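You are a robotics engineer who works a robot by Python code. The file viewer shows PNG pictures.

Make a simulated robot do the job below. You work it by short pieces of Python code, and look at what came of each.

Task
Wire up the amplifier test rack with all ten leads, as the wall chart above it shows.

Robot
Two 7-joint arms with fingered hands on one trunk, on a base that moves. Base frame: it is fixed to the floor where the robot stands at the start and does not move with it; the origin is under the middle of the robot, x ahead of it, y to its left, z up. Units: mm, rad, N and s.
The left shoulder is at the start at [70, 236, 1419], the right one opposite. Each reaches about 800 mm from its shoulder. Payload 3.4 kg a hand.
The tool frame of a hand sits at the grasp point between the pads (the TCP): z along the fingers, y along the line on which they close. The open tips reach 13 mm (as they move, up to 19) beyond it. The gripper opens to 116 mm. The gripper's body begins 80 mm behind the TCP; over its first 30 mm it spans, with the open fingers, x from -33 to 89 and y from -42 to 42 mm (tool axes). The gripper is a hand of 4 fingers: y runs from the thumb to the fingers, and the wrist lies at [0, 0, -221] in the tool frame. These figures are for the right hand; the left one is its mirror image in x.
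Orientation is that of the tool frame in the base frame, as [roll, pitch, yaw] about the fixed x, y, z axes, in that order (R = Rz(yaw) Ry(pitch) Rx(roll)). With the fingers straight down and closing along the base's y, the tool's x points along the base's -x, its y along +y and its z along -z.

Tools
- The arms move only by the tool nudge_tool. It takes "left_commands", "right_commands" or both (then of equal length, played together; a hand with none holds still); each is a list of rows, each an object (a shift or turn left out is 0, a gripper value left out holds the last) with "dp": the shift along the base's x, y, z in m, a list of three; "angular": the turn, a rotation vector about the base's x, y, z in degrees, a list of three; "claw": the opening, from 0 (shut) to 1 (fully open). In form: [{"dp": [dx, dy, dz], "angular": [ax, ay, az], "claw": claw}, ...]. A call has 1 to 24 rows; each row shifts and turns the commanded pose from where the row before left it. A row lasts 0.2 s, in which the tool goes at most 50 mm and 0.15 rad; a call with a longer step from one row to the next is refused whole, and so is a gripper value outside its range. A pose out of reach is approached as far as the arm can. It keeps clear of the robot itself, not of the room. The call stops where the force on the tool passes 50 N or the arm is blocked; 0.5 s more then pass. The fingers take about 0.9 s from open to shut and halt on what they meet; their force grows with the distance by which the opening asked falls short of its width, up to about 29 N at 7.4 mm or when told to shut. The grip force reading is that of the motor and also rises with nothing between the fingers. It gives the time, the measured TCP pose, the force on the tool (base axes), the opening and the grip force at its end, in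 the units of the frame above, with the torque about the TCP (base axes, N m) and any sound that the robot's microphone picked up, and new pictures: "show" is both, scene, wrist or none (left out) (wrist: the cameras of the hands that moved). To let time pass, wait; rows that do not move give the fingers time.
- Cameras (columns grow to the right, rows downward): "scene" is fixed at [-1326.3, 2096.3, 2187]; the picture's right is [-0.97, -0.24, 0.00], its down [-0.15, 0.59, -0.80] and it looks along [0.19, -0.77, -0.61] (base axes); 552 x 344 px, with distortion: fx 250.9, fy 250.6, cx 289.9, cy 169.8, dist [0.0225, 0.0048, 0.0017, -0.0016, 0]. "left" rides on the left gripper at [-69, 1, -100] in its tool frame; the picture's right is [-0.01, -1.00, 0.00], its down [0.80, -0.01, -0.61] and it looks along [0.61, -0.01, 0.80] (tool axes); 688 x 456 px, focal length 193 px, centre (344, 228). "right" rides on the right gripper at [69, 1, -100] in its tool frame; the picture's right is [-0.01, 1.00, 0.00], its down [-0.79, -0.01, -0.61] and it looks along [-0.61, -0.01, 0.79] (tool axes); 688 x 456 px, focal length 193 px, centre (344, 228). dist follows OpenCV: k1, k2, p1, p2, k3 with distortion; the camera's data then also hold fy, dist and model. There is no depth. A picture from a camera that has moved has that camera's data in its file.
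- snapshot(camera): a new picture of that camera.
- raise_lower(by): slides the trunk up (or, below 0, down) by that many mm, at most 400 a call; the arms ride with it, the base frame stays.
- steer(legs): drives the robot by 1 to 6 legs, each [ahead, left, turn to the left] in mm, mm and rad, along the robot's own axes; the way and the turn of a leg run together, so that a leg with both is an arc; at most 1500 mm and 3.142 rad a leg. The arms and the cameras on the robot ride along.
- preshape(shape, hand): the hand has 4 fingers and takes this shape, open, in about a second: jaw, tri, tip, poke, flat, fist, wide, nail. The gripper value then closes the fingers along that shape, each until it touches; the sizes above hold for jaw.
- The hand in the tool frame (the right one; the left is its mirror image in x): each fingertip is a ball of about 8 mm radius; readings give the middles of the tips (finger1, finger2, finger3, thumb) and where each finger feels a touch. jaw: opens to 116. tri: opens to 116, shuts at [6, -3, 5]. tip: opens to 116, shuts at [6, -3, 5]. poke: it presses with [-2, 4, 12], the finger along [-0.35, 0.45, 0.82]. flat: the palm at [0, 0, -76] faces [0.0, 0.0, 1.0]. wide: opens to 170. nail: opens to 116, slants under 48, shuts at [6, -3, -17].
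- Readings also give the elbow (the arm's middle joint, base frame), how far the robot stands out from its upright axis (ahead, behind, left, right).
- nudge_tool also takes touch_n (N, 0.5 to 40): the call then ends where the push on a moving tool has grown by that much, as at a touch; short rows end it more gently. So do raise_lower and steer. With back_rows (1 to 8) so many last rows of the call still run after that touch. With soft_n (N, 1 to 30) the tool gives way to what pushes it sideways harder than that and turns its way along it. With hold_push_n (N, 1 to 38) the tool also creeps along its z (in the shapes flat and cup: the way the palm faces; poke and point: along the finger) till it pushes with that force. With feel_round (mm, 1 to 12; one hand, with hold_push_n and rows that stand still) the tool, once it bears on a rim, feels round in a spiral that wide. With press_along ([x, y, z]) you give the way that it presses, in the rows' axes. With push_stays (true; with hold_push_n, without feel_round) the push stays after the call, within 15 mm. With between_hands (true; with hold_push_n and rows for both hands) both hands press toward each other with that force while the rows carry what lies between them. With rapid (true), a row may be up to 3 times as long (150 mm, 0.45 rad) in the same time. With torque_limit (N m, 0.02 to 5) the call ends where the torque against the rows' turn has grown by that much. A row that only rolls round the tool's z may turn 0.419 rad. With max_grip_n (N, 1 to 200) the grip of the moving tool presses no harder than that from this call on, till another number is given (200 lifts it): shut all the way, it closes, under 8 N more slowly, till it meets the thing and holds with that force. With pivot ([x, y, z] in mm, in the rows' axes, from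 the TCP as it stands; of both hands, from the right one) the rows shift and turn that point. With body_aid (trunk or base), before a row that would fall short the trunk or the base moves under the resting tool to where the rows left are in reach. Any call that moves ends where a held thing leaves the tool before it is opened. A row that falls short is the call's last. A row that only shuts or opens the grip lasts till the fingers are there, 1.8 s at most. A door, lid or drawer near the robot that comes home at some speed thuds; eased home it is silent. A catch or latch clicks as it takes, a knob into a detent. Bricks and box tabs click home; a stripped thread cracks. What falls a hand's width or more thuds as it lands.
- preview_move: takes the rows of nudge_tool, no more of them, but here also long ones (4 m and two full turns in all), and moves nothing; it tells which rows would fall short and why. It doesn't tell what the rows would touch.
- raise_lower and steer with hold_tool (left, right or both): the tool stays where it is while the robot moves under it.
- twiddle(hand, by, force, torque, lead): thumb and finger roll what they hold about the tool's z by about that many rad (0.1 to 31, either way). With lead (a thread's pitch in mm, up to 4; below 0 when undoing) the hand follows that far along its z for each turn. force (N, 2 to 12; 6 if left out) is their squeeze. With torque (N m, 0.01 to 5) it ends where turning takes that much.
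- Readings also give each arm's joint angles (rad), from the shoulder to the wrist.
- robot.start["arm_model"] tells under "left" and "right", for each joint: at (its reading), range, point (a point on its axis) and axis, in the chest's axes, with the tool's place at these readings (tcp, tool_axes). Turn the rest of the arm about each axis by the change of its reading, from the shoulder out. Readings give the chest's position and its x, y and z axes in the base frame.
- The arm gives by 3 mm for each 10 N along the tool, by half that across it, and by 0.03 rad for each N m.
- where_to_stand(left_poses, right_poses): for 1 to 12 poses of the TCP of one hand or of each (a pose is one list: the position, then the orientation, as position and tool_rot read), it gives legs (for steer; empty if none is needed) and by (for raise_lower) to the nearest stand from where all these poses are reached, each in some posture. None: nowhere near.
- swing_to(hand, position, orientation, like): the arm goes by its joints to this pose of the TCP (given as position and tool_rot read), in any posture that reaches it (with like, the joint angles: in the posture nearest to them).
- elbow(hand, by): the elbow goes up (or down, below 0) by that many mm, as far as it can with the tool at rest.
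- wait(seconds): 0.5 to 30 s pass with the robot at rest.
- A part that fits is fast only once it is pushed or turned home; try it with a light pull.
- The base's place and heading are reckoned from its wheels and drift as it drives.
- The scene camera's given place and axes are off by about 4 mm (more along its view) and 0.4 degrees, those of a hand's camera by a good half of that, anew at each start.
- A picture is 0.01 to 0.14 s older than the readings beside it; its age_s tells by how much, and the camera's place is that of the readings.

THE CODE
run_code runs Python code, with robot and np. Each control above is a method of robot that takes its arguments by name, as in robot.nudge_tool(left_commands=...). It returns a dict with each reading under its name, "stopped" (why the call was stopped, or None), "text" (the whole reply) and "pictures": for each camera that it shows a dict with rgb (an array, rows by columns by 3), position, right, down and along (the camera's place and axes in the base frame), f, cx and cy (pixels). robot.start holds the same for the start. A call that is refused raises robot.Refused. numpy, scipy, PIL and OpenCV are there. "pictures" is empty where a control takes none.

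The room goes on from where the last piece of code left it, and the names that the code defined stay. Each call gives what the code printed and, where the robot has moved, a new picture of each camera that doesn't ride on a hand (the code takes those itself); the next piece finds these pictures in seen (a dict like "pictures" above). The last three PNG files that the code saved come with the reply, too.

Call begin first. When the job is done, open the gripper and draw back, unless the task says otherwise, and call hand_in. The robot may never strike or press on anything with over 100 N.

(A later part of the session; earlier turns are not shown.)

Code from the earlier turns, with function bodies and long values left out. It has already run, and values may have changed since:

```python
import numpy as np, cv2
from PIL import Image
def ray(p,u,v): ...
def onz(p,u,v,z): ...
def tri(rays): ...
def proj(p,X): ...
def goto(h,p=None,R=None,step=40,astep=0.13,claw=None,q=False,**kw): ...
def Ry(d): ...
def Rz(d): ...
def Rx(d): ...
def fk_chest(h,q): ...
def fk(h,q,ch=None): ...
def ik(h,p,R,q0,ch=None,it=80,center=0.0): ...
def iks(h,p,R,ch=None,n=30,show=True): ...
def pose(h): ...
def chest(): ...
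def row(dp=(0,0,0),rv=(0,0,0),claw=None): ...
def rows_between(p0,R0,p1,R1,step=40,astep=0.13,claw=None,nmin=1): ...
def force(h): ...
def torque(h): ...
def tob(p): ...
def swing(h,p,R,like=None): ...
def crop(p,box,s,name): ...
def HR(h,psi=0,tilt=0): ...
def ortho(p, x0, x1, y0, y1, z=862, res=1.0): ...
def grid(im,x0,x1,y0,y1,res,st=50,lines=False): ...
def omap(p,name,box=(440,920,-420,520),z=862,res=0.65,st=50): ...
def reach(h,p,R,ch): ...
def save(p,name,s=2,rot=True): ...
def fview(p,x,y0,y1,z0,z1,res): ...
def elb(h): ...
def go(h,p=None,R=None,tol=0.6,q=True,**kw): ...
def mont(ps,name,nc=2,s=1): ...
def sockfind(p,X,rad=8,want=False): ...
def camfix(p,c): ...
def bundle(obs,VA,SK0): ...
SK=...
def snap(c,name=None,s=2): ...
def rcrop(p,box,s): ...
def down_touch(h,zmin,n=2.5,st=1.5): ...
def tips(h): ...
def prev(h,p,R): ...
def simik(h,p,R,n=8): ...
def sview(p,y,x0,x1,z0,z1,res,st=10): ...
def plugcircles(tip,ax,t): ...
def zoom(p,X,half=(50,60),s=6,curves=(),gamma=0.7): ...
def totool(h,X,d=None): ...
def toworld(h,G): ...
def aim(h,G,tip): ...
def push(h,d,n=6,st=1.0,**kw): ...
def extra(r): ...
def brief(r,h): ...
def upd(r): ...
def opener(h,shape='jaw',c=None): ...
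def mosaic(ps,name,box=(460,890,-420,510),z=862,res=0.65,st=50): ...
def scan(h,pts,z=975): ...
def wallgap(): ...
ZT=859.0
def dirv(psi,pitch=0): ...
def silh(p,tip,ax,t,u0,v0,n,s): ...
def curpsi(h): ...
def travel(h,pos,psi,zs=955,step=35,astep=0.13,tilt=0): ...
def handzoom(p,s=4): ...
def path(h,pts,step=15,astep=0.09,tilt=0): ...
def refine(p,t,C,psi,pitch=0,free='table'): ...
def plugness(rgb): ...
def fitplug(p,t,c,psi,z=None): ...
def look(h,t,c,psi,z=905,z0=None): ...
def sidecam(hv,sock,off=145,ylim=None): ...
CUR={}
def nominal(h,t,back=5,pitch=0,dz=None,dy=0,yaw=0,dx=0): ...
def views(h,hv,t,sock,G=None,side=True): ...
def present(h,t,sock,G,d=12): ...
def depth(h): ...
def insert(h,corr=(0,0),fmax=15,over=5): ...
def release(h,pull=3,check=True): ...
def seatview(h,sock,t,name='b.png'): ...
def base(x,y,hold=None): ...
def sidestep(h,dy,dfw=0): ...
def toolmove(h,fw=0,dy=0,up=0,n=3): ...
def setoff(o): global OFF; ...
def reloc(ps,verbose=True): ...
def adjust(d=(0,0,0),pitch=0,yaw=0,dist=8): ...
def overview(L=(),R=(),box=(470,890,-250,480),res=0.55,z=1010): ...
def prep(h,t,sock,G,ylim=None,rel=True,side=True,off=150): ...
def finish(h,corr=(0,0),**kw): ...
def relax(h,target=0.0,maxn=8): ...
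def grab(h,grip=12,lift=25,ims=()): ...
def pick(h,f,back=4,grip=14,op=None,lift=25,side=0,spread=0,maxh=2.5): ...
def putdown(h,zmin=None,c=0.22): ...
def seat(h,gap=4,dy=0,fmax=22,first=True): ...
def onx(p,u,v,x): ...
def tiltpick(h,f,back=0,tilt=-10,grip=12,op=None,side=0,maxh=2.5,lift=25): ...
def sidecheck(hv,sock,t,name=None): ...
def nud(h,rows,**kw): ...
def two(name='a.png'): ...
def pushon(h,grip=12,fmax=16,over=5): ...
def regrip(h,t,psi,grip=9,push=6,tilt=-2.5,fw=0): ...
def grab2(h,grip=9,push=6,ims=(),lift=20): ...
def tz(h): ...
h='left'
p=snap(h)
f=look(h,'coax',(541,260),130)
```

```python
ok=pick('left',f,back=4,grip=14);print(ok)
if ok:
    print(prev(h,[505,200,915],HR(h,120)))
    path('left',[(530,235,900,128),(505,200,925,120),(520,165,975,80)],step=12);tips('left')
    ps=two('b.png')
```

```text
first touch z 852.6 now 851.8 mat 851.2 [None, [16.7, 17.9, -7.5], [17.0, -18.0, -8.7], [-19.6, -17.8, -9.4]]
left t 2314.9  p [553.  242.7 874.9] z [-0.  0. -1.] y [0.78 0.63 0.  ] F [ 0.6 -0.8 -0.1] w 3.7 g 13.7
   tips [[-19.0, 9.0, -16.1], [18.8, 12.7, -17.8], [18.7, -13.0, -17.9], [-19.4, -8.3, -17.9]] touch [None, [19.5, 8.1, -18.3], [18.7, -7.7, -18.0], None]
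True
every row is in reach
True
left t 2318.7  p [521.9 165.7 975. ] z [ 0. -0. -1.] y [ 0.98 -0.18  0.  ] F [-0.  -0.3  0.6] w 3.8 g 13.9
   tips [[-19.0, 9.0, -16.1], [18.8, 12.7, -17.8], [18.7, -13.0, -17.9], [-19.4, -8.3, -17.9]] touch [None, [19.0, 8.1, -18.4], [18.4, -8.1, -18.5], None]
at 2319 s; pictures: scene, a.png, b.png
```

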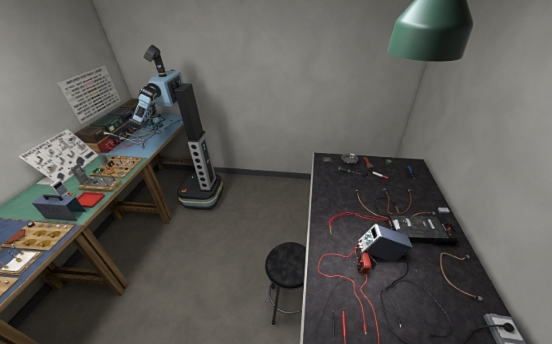

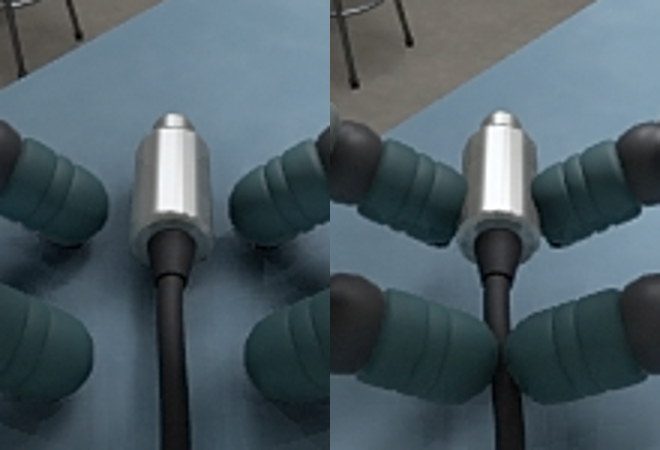

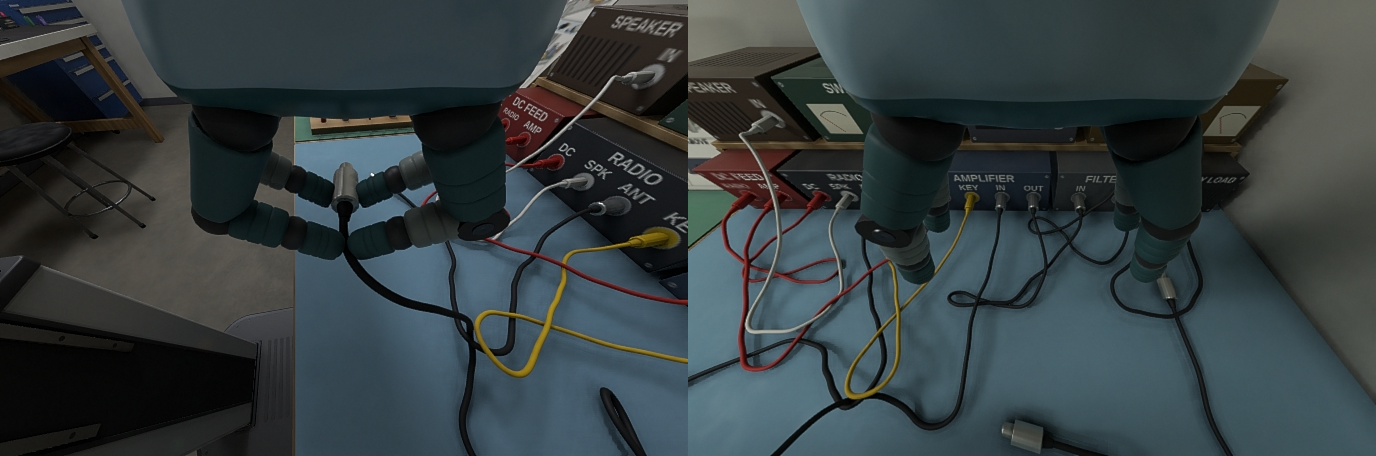

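```python
go('right',[700,-200,1030],HR('right',0),tol=5)
path('left',[(520,110,1010,50),(600,100,1030,0),(700,100,1020,0)],step=15);tips('left')
base(345,105,hold='both');print(wallgap(),elb('right').round())
print(prev('left',[900,96,979],HR('left',0)))
ps=two('b.png')
```

```text
left t 2325.9  p [ 699.7   99.1 1019.8] z [-0. -0. -1.] y [-0. -1.  0.] F [ 1.3  0.7 -0.4] w 3.9 g 13.7
   tips [[-19.0, 9.0, -16.1], [18.8, 12.7, -17.8], [18.7, -13.0, -17.9], [-19.4, -8.3, -17.9]] touch [None, [19.0, 7.4, -17.6], [18.1, -8.6, -18.4], None]
base [350.6 103.8   0. ] None L [ 699.  100. 1020.] R [ 699. -201. 1030.]
11.867562705334421 [ 417. -324. 1224.]
every row is in reach
True
at 2329 s; pictures: scene, b.png
```

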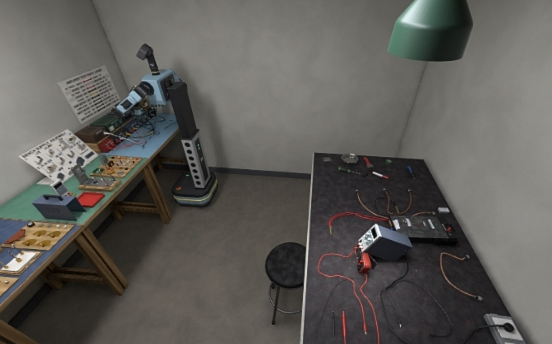

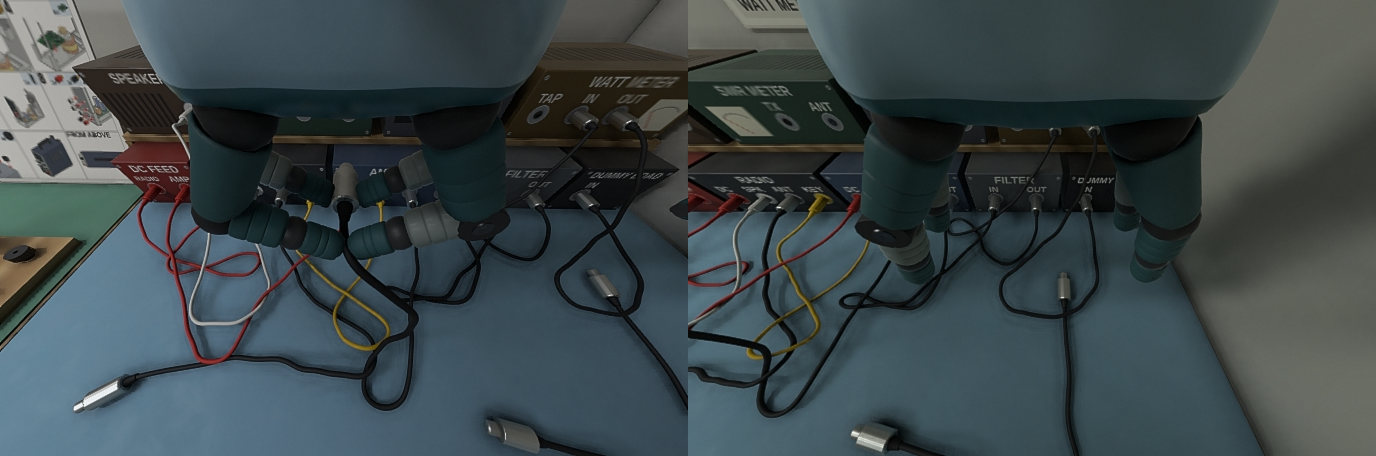

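```python
upd(robot.elbow(hand='right',by=-60));print(wallgap(),elb('right').round())
path('left',[(845,97,993,0)],step=14);tips('left')
prep('left','coax','swr_ant',nominal('left','coax',back=4));tips('left');print(wallgap(),elb('right').round())
```

```text
117.57784545411573 [ 405. -237. 1163.]
left t 2332.7  p [843.8  95.  991.2] z [-0. -0. -1.] y [ 0. -1.  0.] F [-0.  -1.   0.6] w 3.9 g 13.7
   tips [[-19.0, 9.0, -16.1], [18.8, 12.7, -17.8], [18.7, -13.0, -17.9], [-19.4, -8.3, -17.9]] touch [None, [18.1, 8.0, -17.1], [17.6, -7.0, -18.2], None]
right t 2340.1  p [ 850.6  -52.7 1019.9] z [ 0.09  0.64 -0.76] y [-0.99  0.14  0.  ] F [ 0.3 -0.9  0.7] w 116.2 g 0.0
   q [0.342, 0.45, -0.309, 1.435, 1.176, -1.407, -2.824] elbow [ 527. -243. 1194.]
reloc 4 ['swr_ant', 'counter', 'counter', 'counter'] off [-2.2 -4.  -8.1] rms px 1.61
left t 2342.7  p [876.3  96.7 978.6] z [ 0. -0. -1.] y [-0. -1.  0.] F [ 0.2  0.8 -1.8] w 3.9 g 14.3
tip-socket [-12.1   0.   -0.2] axis [ 1. -0.  0.]
   tips [[-19.0, 9.0, -16.1], [18.8, 12.7, -17.8], [18.7, -13.0, -17.9], [-19.4, -8.3, -17.9]] touch [None, [18.6, 7.7, -17.3], [17.6, -8.0, -17.3], None]
105.65361930477616 [ 526. -239. 1192.]
at 2343 s; pictures: scene, a.png
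```

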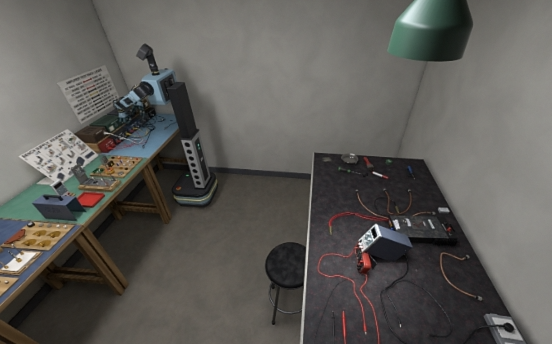

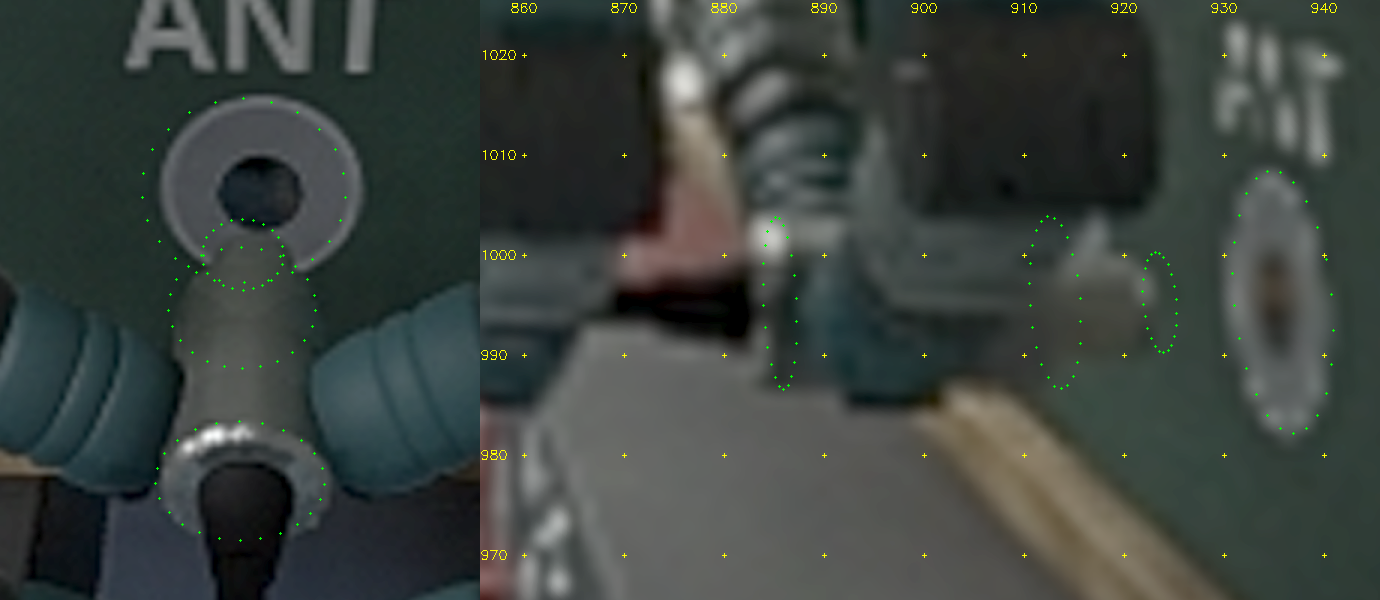

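```python
tip,ax=toworld('left',CUR['G']);CUR['G']=totool('left',tip+[-1.5,1.8,-0.4],ax)
finish('left',(-1.8,0.6),fmax=16)
```

```text
d [-2.2  0.7 -1.4] F [-0.2  0.   0.9]
  d [0.4 1.1 0.3] F [-1.2 -0.8  0.5] g 14.3 
  d [ 1.1  3.  -0.3] F [-1.9 -1.2 -0.3] g 13.9 
  d [2.6 0.5 0.4] F [-2.9  0.9 -1. ] g 14.1 
  d [4.5 0.8 0.1] F [-3.5  0.9  0.5] g 14.2 
  d [5.  1.9 0.2] F [-6.5  1.5  0. ] g 14.0 
  d [ 6.5  1.8 -0.8] F [-10.1   1.7   0.8] g 13.8 
  d [8.6 1.7 0.2] F [-7.4  0.5 -0.6] g 14.2 
   >>> heard snap at 2357.3
  d [11.4  1.   1.2] F [-8.5 -0.7 -0.9] g 14.1 
  d [11.4  0.9  1.2] F [-8.5  0.   0.2]
SNAP
   pull 2.2
   pull moved -0.1
at 2366 s; pictures: scene, b.png
```

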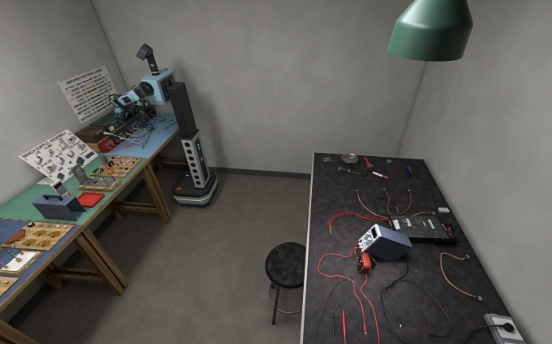

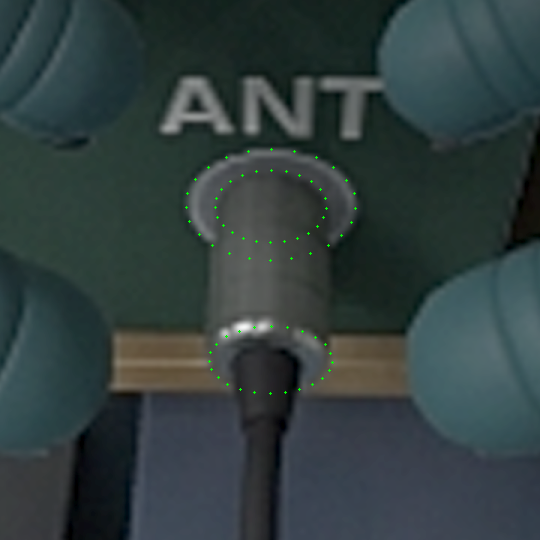

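```python
sidecheck('right','swr_ant','coax','b.png')
goto('left',[800,130,1060],HR('left',0),step=20)
goto('right',[790,-90,1050],HR('right',40,20));travel('right',[760,-130,1040],0,zs=1040)
base(310,150,hold='both');print(wallgap(),elb('right').round())
M=overview(L=[(740,170),(650,170),(640,330),(740,330)],box=(470,860,-120,500),res=0.48,z=1040)
```

```text
left t 2368.7  p [ 800.2  128.8 1060.9] z [ 0.  0. -1.] y [-0. -1. -0.] F [-0.5  0.6 -0.1] w 23.7 g 0.0
right t 2371.1  p [ 791.5  -91.1 1049.9] z [ 0.27  0.22 -0.94] y [-0.64  0.77 -0.  ] F [-1.2  0.5  0.1] w 116.2 g 0.1
base [310.1 151.8   0. ] None L [ 800.  127. 1060.] R [ 760. -131. 1050.]
151.11765788468728 [ 471. -195. 1188.]
at 2383 s; pictures: scene, b.png, a.png
```

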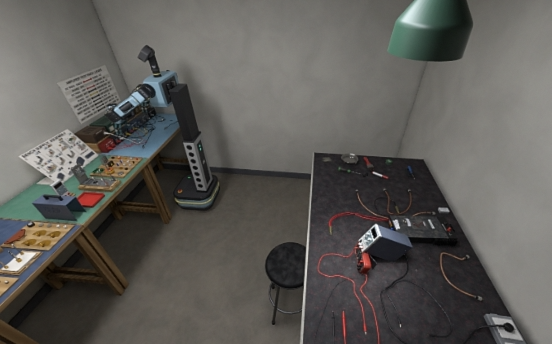

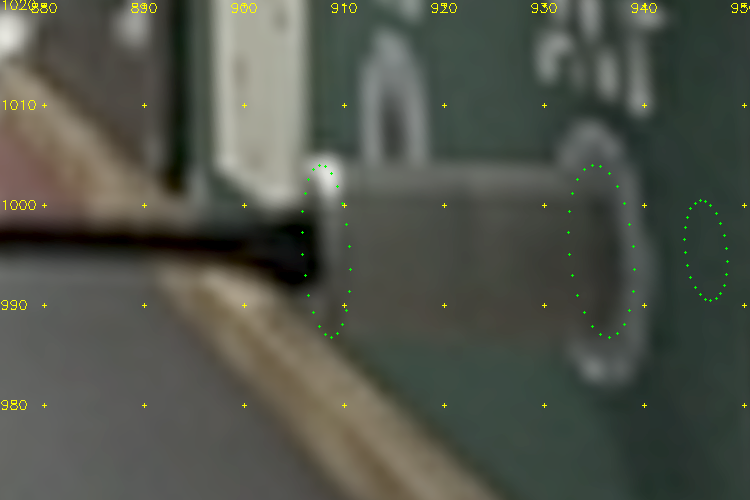

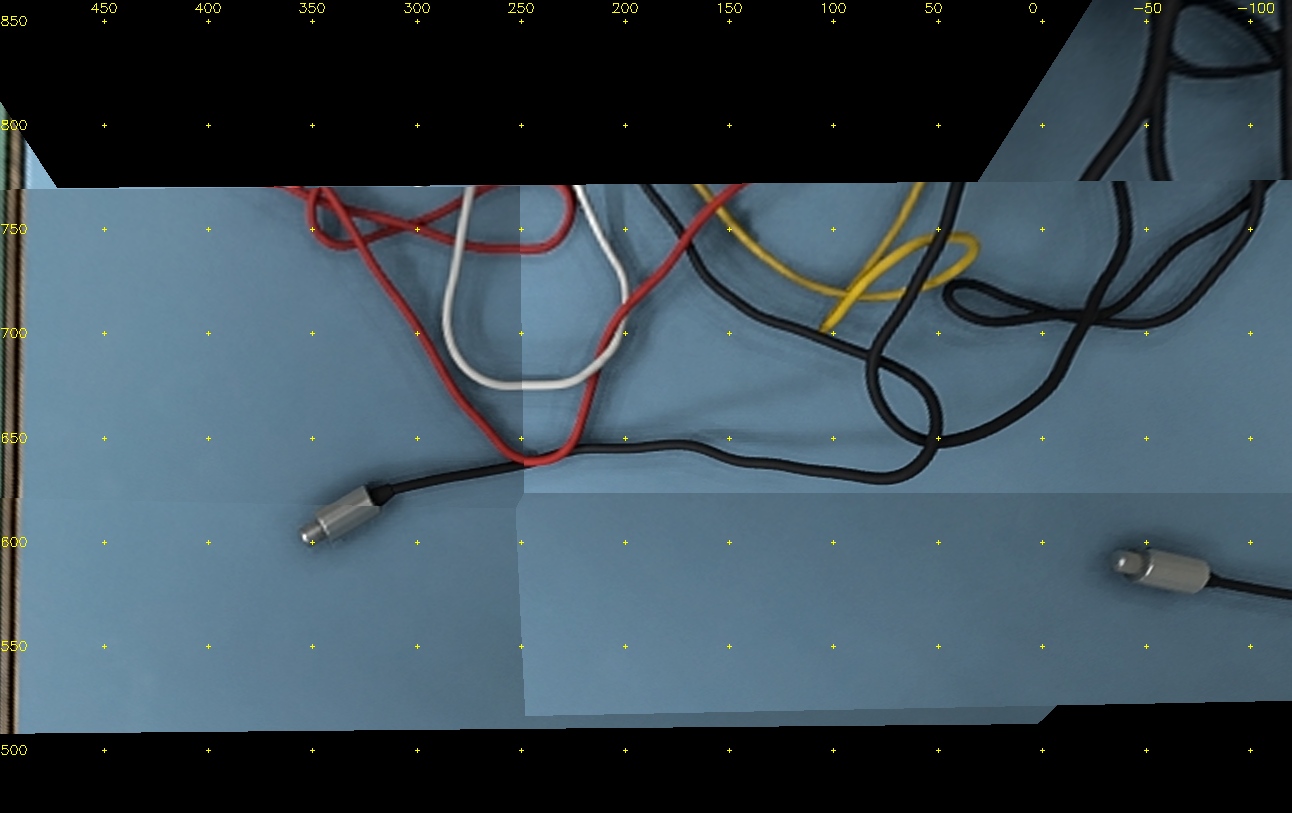

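```python
h='left'
f=look(h,'coax',(614,335),120);Image.fromarray(f['im']).save('b.png')
if f['score']>0.42: ok=pick('left',f,back=4,grip=14);print(ok)
```

```text
coarse [611.62 337.6  867.4 ] 120.5
plug [613.76 333.68 867.4 ] 120.3 score 0.5
   first touch z 851.9 now 851.5 mat 851.2 [[-20.4, 17.6, -9.1], [16.7, 18.3, -7.6], [17.2, -19.0, -6.9], [-18.8, -18.1, -9.1]]
left t 2396.9  p [626.  313.6 874.5] z [ 0. -0. -1.] y [0.87 0.5  0.  ] F [-0.5 -0.2  0.1] w 2.6 g 14.0
   tips [[-18.8, 9.6, -16.8], [18.9, 12.5, -18.5], [18.3, -12.8, -18.5], [-18.6, -7.2, -17.0]] touch [None, [18.6, 8.3, -18.1], [18.4, -8.3, -18.3], None]
True
at 2397 s; pictures: scene, b.png, a.png
```

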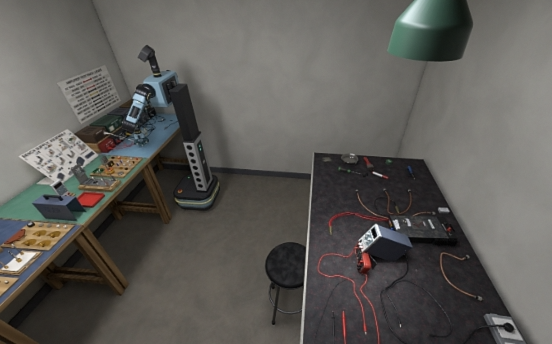

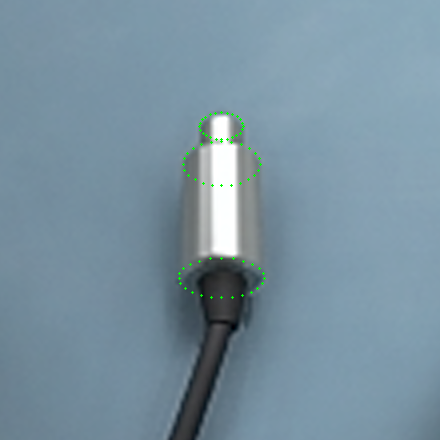

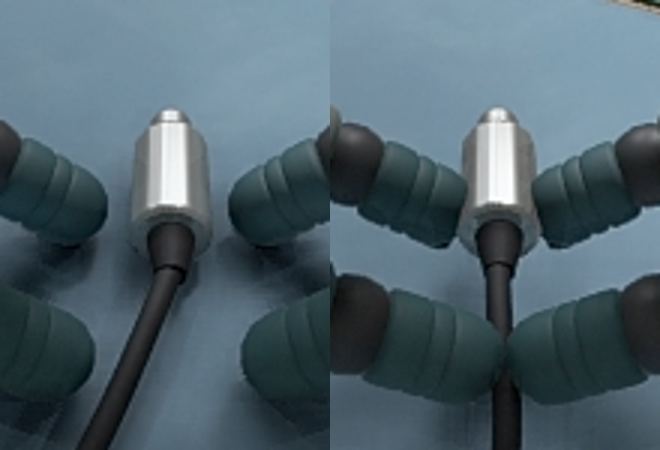

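```python
path('left',[(580,295,890,112),(580,260,960,80),(650,190,1020,0),(750,168,1015,0)],step=14);tips('left')
base(345,145,hold='both');print(wallgap(),elb('right').round())
r=goto('left',[845,165,993],HR('left',0),step=5,touch_n=3);tips('left')
if not r['stopped']:
    prep('left','coax','swr_tx',nominal('left','coax',back=4),ylim=-5);tips('left');print(wallgap(),elb('right').round())
```

```text
left t 2405.0  p [ 750.6  168.3 1016.3] z [ 0.  0. -1.] y [-0. -1. -0.] F [ 0.1 -0.6 -0.3] w 2.5 g 13.7
   tips [[-18.9, 9.8, -17.4], [18.9, 12.5, -18.5], [18.3, -12.8, -18.5], [-18.6, -7.2, -17.0]] touch [None, [19.6, 8.1, -17.9], [19.4, -8.3, -17.7], None]
base [342.2 137.6   0. ] None L [ 751.  168. 1017.] R [ 761. -129. 1051.]
138.33296158976503 [ 479. -209. 1178.]
left t 2411.5  p [845.5 164.5 991.9] z [-0.  0. -1.] y [-0. -1. -0.] F [-0.1 -0.1 -0.3] w 2.5 g 13.7
   tips [[-18.9, 9.8, -17.4], [18.9, 12.5, -18.5], [18.3, -12.8, -18.5], [-18.6, -7.2, -17.0]] touch [None, [18.9, 8.2, -18.2], [19.6, -7.6, -17.9], None]
right t 2417.6  p [ 849.4   -6.3 1021.7] z [ 0.09  0.64 -0.77] y [-0.99  0.14 -0.  ] F [ 0.5 -0.1 -0.1] w 116.2 g 0.1
   q [0.353, 0.442, -0.319, 1.429, 1.164, -1.4, -2.806] elbow [ 524. -201. 1194.]
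reloc 2 ['swr_tx', 'counter'] off [ 0.8 -5.4 -9.6] rms px 0.52
left t 2420.1  p [879.4 162.9 979.6] z [ 0.    0.01 -1.  ] y [-0.   -1.   -0.01] F [ 0.9  0.3 -0.4] w 2.5 g 13.8
tip-socket [-12.8  -0.    0.8] axis [ 1. -0.  0.]
   tips [[-18.9, 9.8, -17.4], [18.9, 12.5, -18.5], [18.3, -12.8, -18.5], [-18.6, -7.2, -17.0]] touch [None, [19.3, 8.4, -17.4], [19.2, -7.8, -18.2], None]
143.90680004965463 [ 524. -201. 1194.]
at 2420 s; pictures: scene, a.png
```

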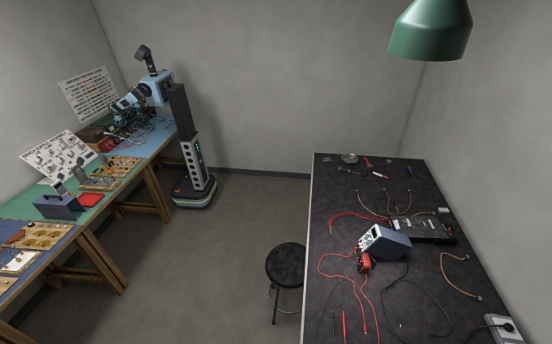

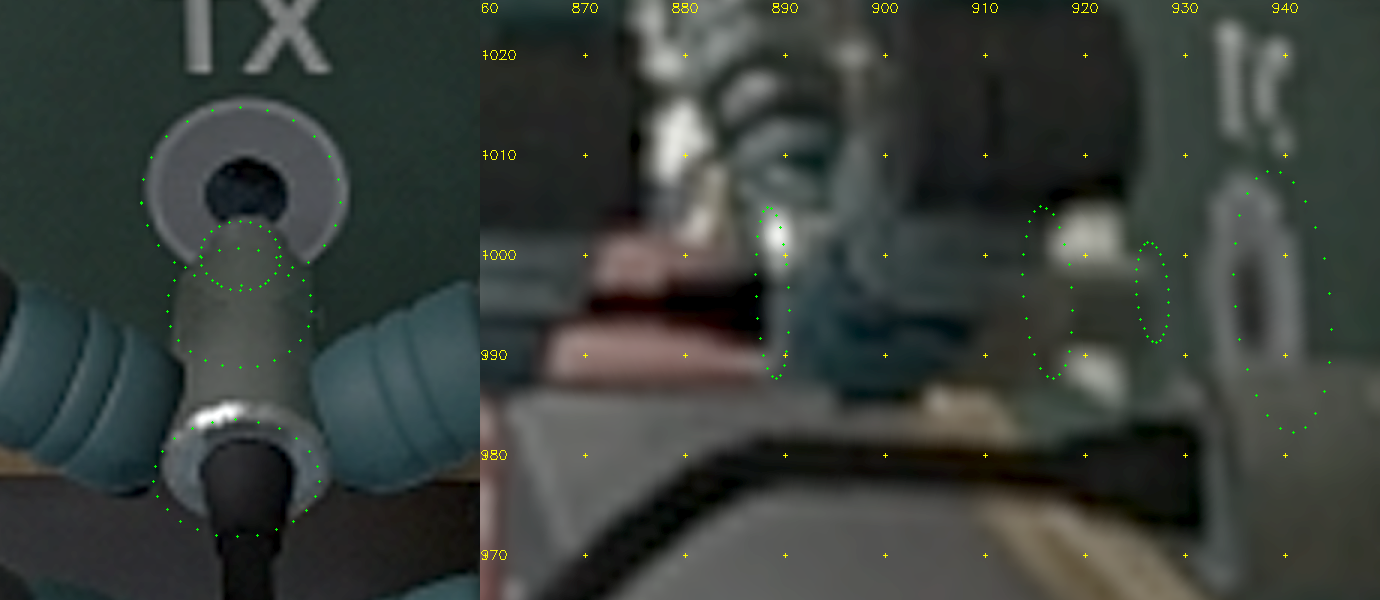

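```python
tip,ax=toworld('left',CUR['G']);CUR['G']=totool('left',tip+[2.5,0,-0.8],ax)
finish('left',(-0.2,0.1),fmax=16)
```

```text
d [-3.3 -2.7  0. ] F [ 0.1 -0.  -0.3]
  d [-1.8 -1.  -0.8] F [ 0.8 -0.3 -0.1] g 14.1 
  d [-0.4  0.1 -0.1] F [-0.5  1.2  0. ] g 13.8 
  d [ 1.9 -1.5 -0.1] F [-2.5  1.5 -0.7] g 14.0 
  d [ 3.4 -1.8 -0.3] F [-3.8  0.3 -0.1] g 13.9 
  d [ 5.5 -0.3  0.3] F [-6.2  0.8  0.2] g 13.9 
  d [ 5.5 -0.2 -0.2] F [-9.2  1.2 -0.6] g 14.1 
  d [ 6.7 -0.8 -0.7] F [-11.9   2.    0.5] g 14.1 
   >>> heard snap at 2430.8
  d [10.1 -1.8  0.2] F [-10.4   2.2  -0.2] g 14.3 
  d [10.2 -1.9  0.2] F [-12.7   3.3   0.3]
SNAP
   pull 3.6
   pull moved -0.3
at 2440 s; pictures: scene, b.png
```

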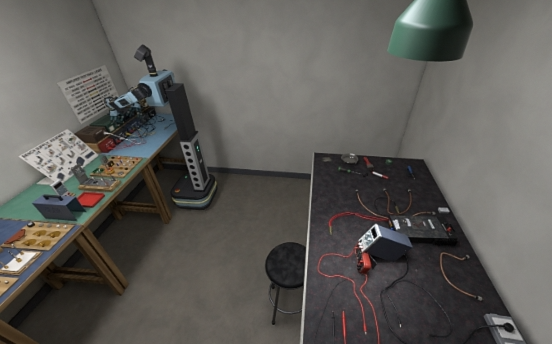

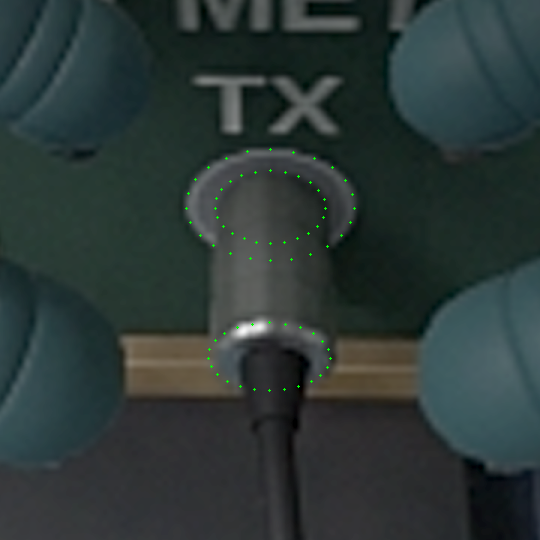

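```python
sidecheck('right','swr_tx','coax','b.png')
goto('left',[790,190,1070],HR('left',0),step=20);travel('left',[740,300,1060],0,zs=1060)
goto('right',[790,-70,1050],HR('right',40,20));travel('right',[770,-150,1040],0,zs=1040)
upd(robot.preshape(shape='nail',hand='right'))
M=overview(R=[(790,-220),(690,-230),(620,-200),(640,-60)],box=(440,860,-420,60),res=0.42,z=1030);print(wallgap(),elb('right').round())
```

```text
left t 2442.0  p [ 790.1  188.6 1069.7] z [ 0.  0. -1.] y [-0. -1. -0.] F [-0.3  0.5  0.2] w 24.1 g 0.1
right t 2446.0  p [ 790.1  -71.2 1051.1] z [ 0.27  0.22 -0.94] y [-0.65  0.76 -0.  ] F [ 0.4  0.  -0.6] w 116.2 g 0.1
114.54517972931717 [ 394. -228. 1181.]
at 2457 s; pictures: scene, b.png, a.png
```

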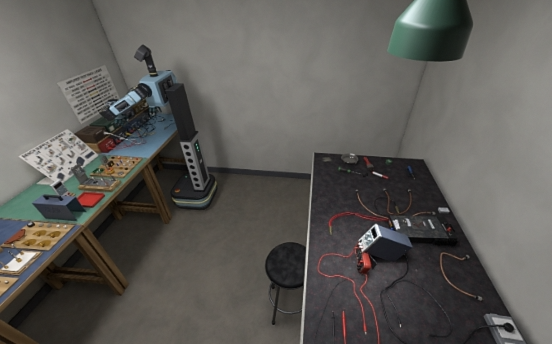

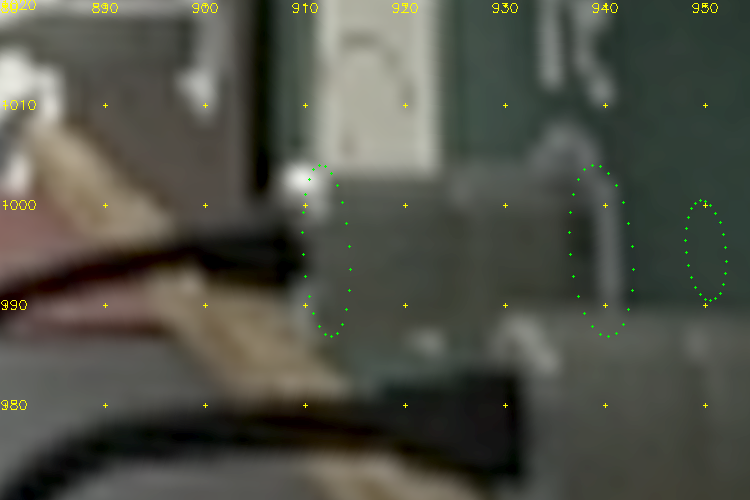

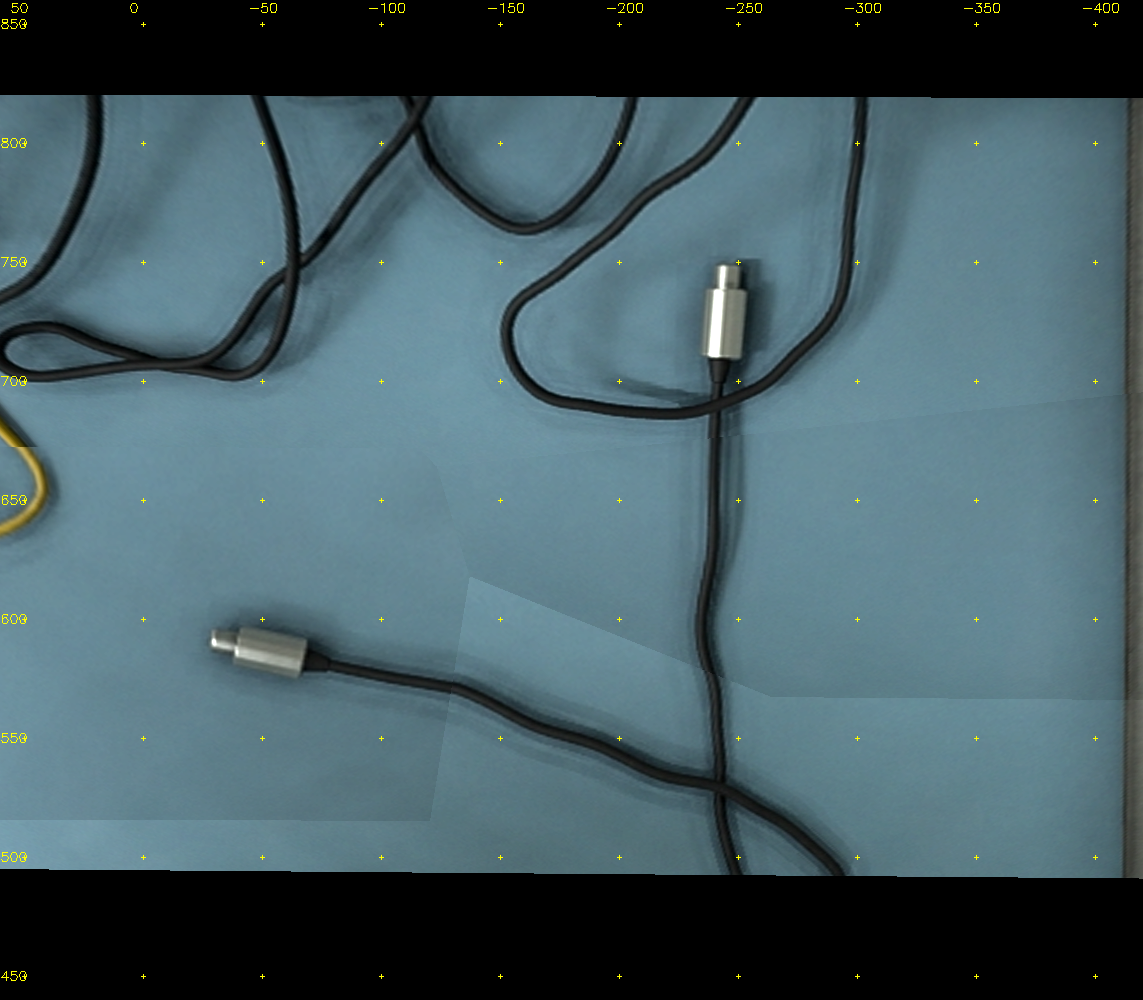

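```python
h='right'
base(305,150,hold='both');print(wallgap(),elb('right').round())
go(h,[650,-238,915],HR(h,-3),tol=2,step=20);print(wallgap(),elb(h).round())
p=snap(h);omap(p,'a.png',(570,760,-330,-150),ZT+3,0.22)
```

```text
base [302.5 153.5   0. ] None L [ 741.  302. 1070.] R [ 641.  -60. 1030.]
129.89178756547494 [ 387. -216. 1178.]
87.47311567165525 [ 353. -262. 1212.]
at 2464 s; pictures: scene, a.png
```

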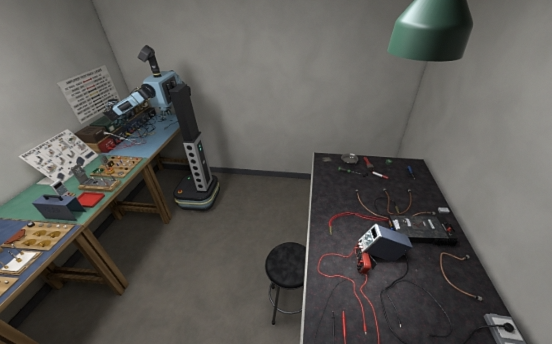

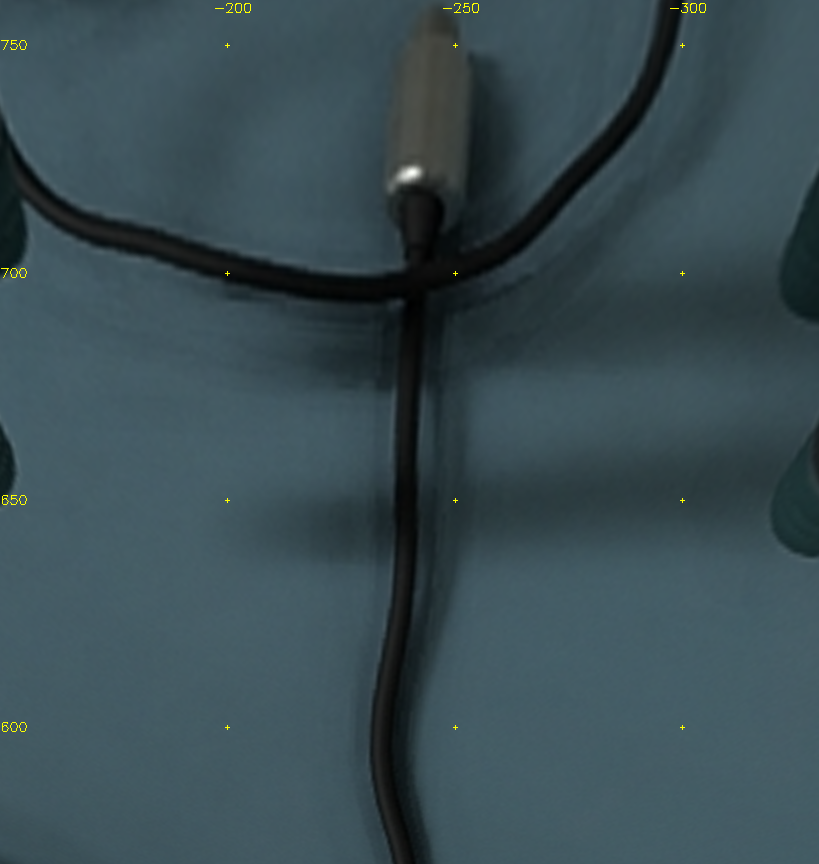

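```python
upd(robot.elbow(hand='right',by=-25))
nud(h,[row(claw=0.12)])
go(h,[641,-238.5,872],HR(h,-3),tol=1,step=15)
r=nud(h,[row([0,0,-2.5])]*10,touch_n=2.5);r=nud(h,[row()]*4,hold_push_n=4);brief(r,h);p1=snap(h)
r=nud(h,[row(claw=0.0)]+[row()]*2,max_grip_n=7,hold_push_n=4);brief(r,h)
r=nud(h,[row([0,0,6])]*6);brief(r,h);p2=snap(h);tips(h)
mont([handzoom(p1,4),handzoom(p2,4)],'a.png',2)
```

```text
right t 2473.9  p [ 641.5 -237.6  851.8] z [ 0.  0. -1.] y [0.06 1.   0.  ] F [ 0.2 -0.8  4.7] w 13.8 g 0.0
right t 2475.0  p [ 641.6 -237.3  852. ] z [-0. -0. -1.] y [ 0.05  1.   -0.  ] F [-0.2 -0.7  5. ] w 0.5 g 7.0
right t 2476.9  p [ 641.6 -236.9  886. ] z [-0. -0. -1.] y [ 0.05  1.   -0.  ] F [-0.  -0.2 -0.2] w 0.4 g 7.3
   tips [[19.5, 9.3, -17.0], [-18.7, 9.8, -16.6], [-19.0, -8.3, -17.5], [19.8, -7.0, -16.8]] touch None
at 2477 s; pictures: scene, a.png
```

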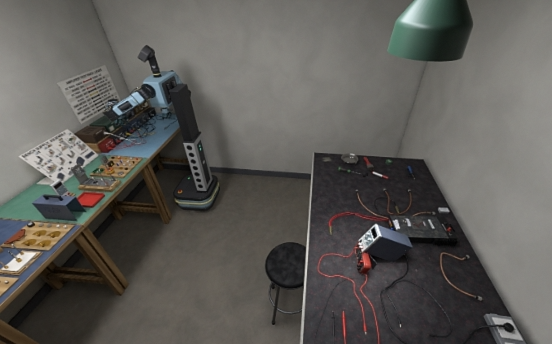

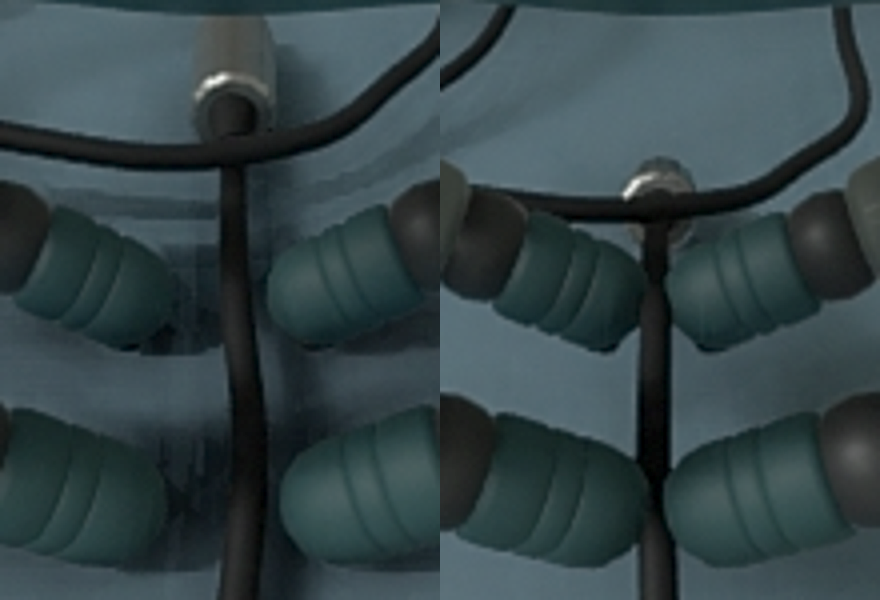

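```python
go('left',[690,80,1040],HR('left',-90,35),tol=5)
r=goto(h,[645,-235,960],HR(h,0),step=8)
r=goto(h,[565,-215,965],HR(h,15),step=6,touch_n=2.5);print(wallgap(),elb(h).round())
ps=two()
Image.fromarray(sview(ps[0],-205,520,800,850,1020,0.28)).save('b.png')
```

```text
right t 2483.1  p [ 645.4 -237.   960.5] z [ 0.  0. -1.] y [0.01 1.   0.  ] F [-0.3 -0.6 -0.5] w 0.4 g 7.1
right t 2488.4  p [ 564.  -215.5  966.3] z [ 0.  0. -1.] y [-0.26  0.97 -0.  ] F [-0.6 -0.2  0. ] w 0.4 g 6.9
94.07575394652304 [ 264. -252. 1237.]
at 2489 s; pictures: scene, a.png, b.png
```

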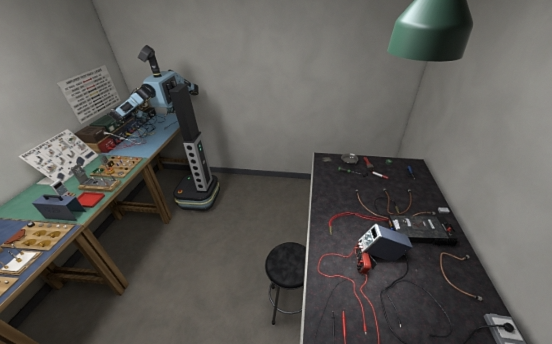

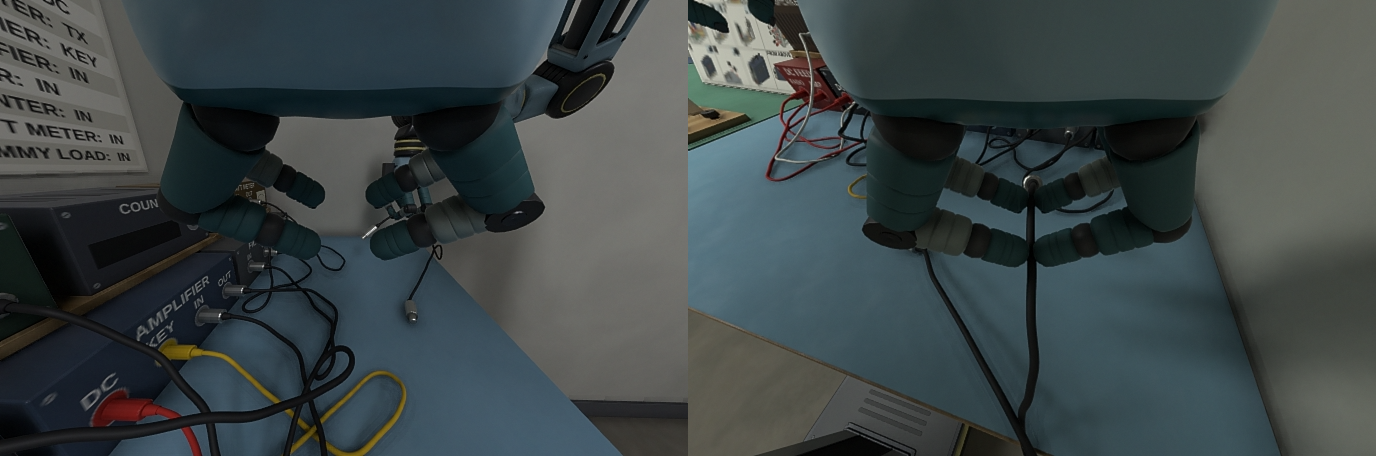

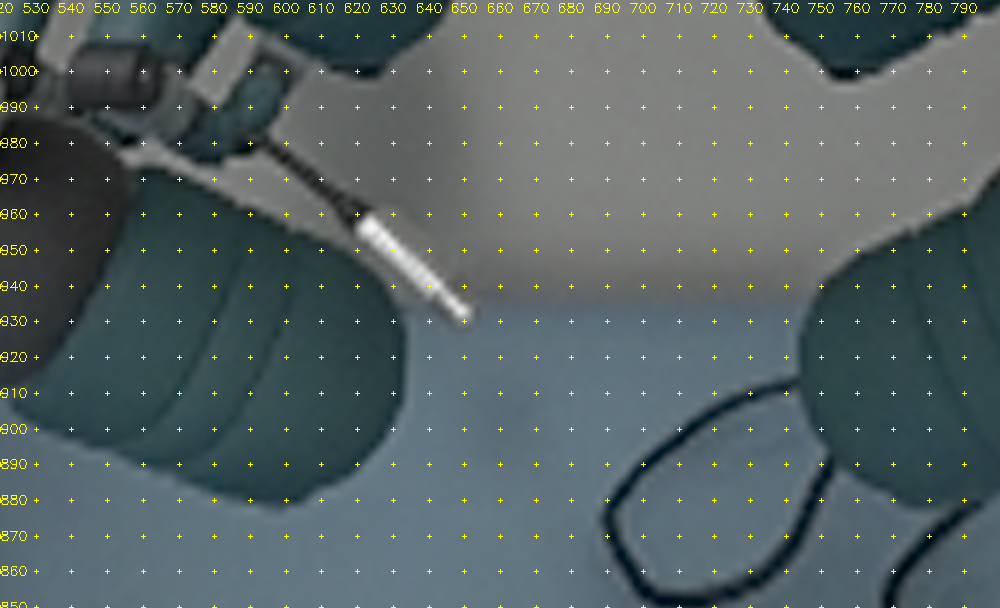

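```python
go('left',[700,220,1060],HR('left',-50,20),tol=5)
path(h,[(597,-166,925,30),(595,-167,895,30),(587,-172,872,30),(582,-175,859,30)],step=7,astep=0.07)
nud(h,[row(claw=0.1),row(claw=0.2),row()]);nud(h,[row([0,0,8])]*3+[row([0,0,15])]*2)
f=look(h,'coax',(654,-133),30);print(wallgap(),elb(h).round())
Image.fromarray(np.hstack([f['im'],cv2.resize(np.ascontiguousarray(f['p']['rgb'][::-1,::-1]),(664,440))])).save('a.png')
```

```text
right t 2497.3  p [ 583.7 -174.1  858.7] z [ 0. -0. -1.] y [-0.5   0.87 -0.  ] F [ 0.3 -0.9  0.5] w 0.3 g 7.0
  coarse [ 659.   -129.44  867.4 ] 32.3
plug [ 656.45 -131.17  867.4 ] 32.5 score 0.5
117.16191990901234 [ 355. -225. 1186.]
at 2505 s; pictures: scene, a.png
```

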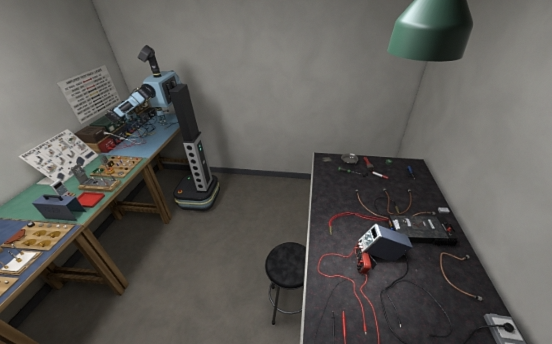

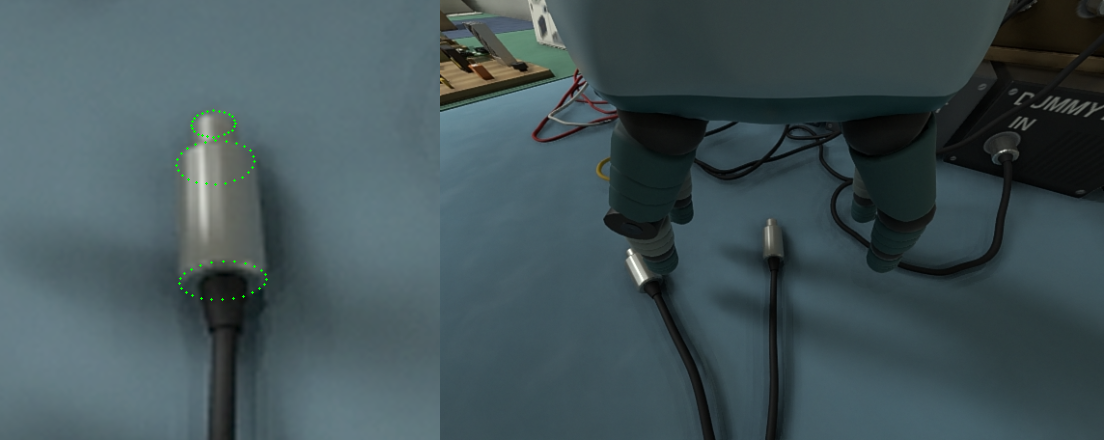

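```python
ok=pick('right',f,back=4,grip=14);print(ok,tz('right'))
if ok and tz('right')<-17:
    path('right',[(660,-150,930,20),(740,-175,995,0)],step=14);tips('right')
    base(345,135,hold='both');print(wallgap(),elb('right').round())
    r=goto('right',[843,-180,993],HR('right',0),step=8);tips('right')
    prep('right','coax','tap',nominal('right','coax',back=4),ylim=-10);tips('right');print(wallgap(),elb('right').round())
```

```text
first touch z 851.6 now 851.3 mat 851.2 [None, [-20.4, 18.6, -8.5], [-20.3, -18.5, -8.4], [16.5, -18.0, -8.4]]
right t 2516.0  p [ 636.9 -144.1  875. ] z [-0.01 -0.01 -1.  ] y [-0.54  0.84 -0.  ] F [ 0.3  0.7 -0.1] w 4.2 g 14.5
   tips [[19.4, 9.0, -17.9], [-18.6, 14.1, -18.6], [-19.7, -13.0, -19.4], [18.1, -7.7, -18.1]] touch [None, [-18.1, 8.1, -18.0], [-19.2, -6.9, -18.9], None]
True -18.4
right t 2520.0  p [ 739.6 -174.2  994.5] z [-0.    0.01 -1.  ] y [-0.    1.    0.01] F [-0.7  1.   0.2] w 4.2 g 14.2
   tips [[19.4, 9.0, -17.9], [-18.6, 14.1, -18.6], [-19.7, -13.0, -19.4], [18.1, -7.7, -18.1]] touch [None, [-18.2, 8.7, -17.7], [-19.6, -6.9, -19.1], None]
base [349.3 138.3   0. ] None L [ 697.  220. 1059.] R [ 737. -174.  994.]
112.493007799172 [ 439. -235. 1184.]
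right t 2526.5  p [ 842.7 -180.2  994.6] z [ 0. -0. -1.] y [-0.  1. -0.] F [-0.2 -0.2  0.7] w 4.2 g 14.1
   tips [[19.4, 9.0, -17.9], [-18.6, 14.1, -18.6], [-19.7, -13.0, -19.4], [18.9, -6.3, -18.0]] touch [None, [-17.8, 7.6, -18.3], [-18.9, -7.0, -19.3], None]
left t 2533.6  p [ 849.4   -7.7 1020.8] z [ 0.09 -0.64 -0.77] y [-0.99 -0.14 -0.  ] F [-0.7 -0.1 -0.3] w 114.9 g 0.0
   q [0.941, 0.075, -1.365, 1.07, 1.351, -0.787, -2.22] elbow [ 644.  368. 1261.]
reloc 1 ['tap'] off [ 1.6 -6.  -9.4] rms px 0.05
right t 2536.4  p [ 876.2 -181.2  978.4] z [ 0. -0. -1.] y [ 0.  1. -0.] F [ 0.6  0.4 -0.5] w 4.2 g 13.7
tip-socket [-12.2   0.   -0.4] axis [ 1.   -0.01  0.  ]
   tips [[19.4, 9.0, -17.9], [-18.6, 14.1, -18.6], [-19.7, -13.0, -19.4], [18.9, -6.3, -18.0]] touch [None, [-17.9, 7.8, -18.6], [-19.6, -6.8, -18.2], None]
150.31608869344092 [ 568. -196. 1210.]
at 2536 s; pictures: scene, a.png
```

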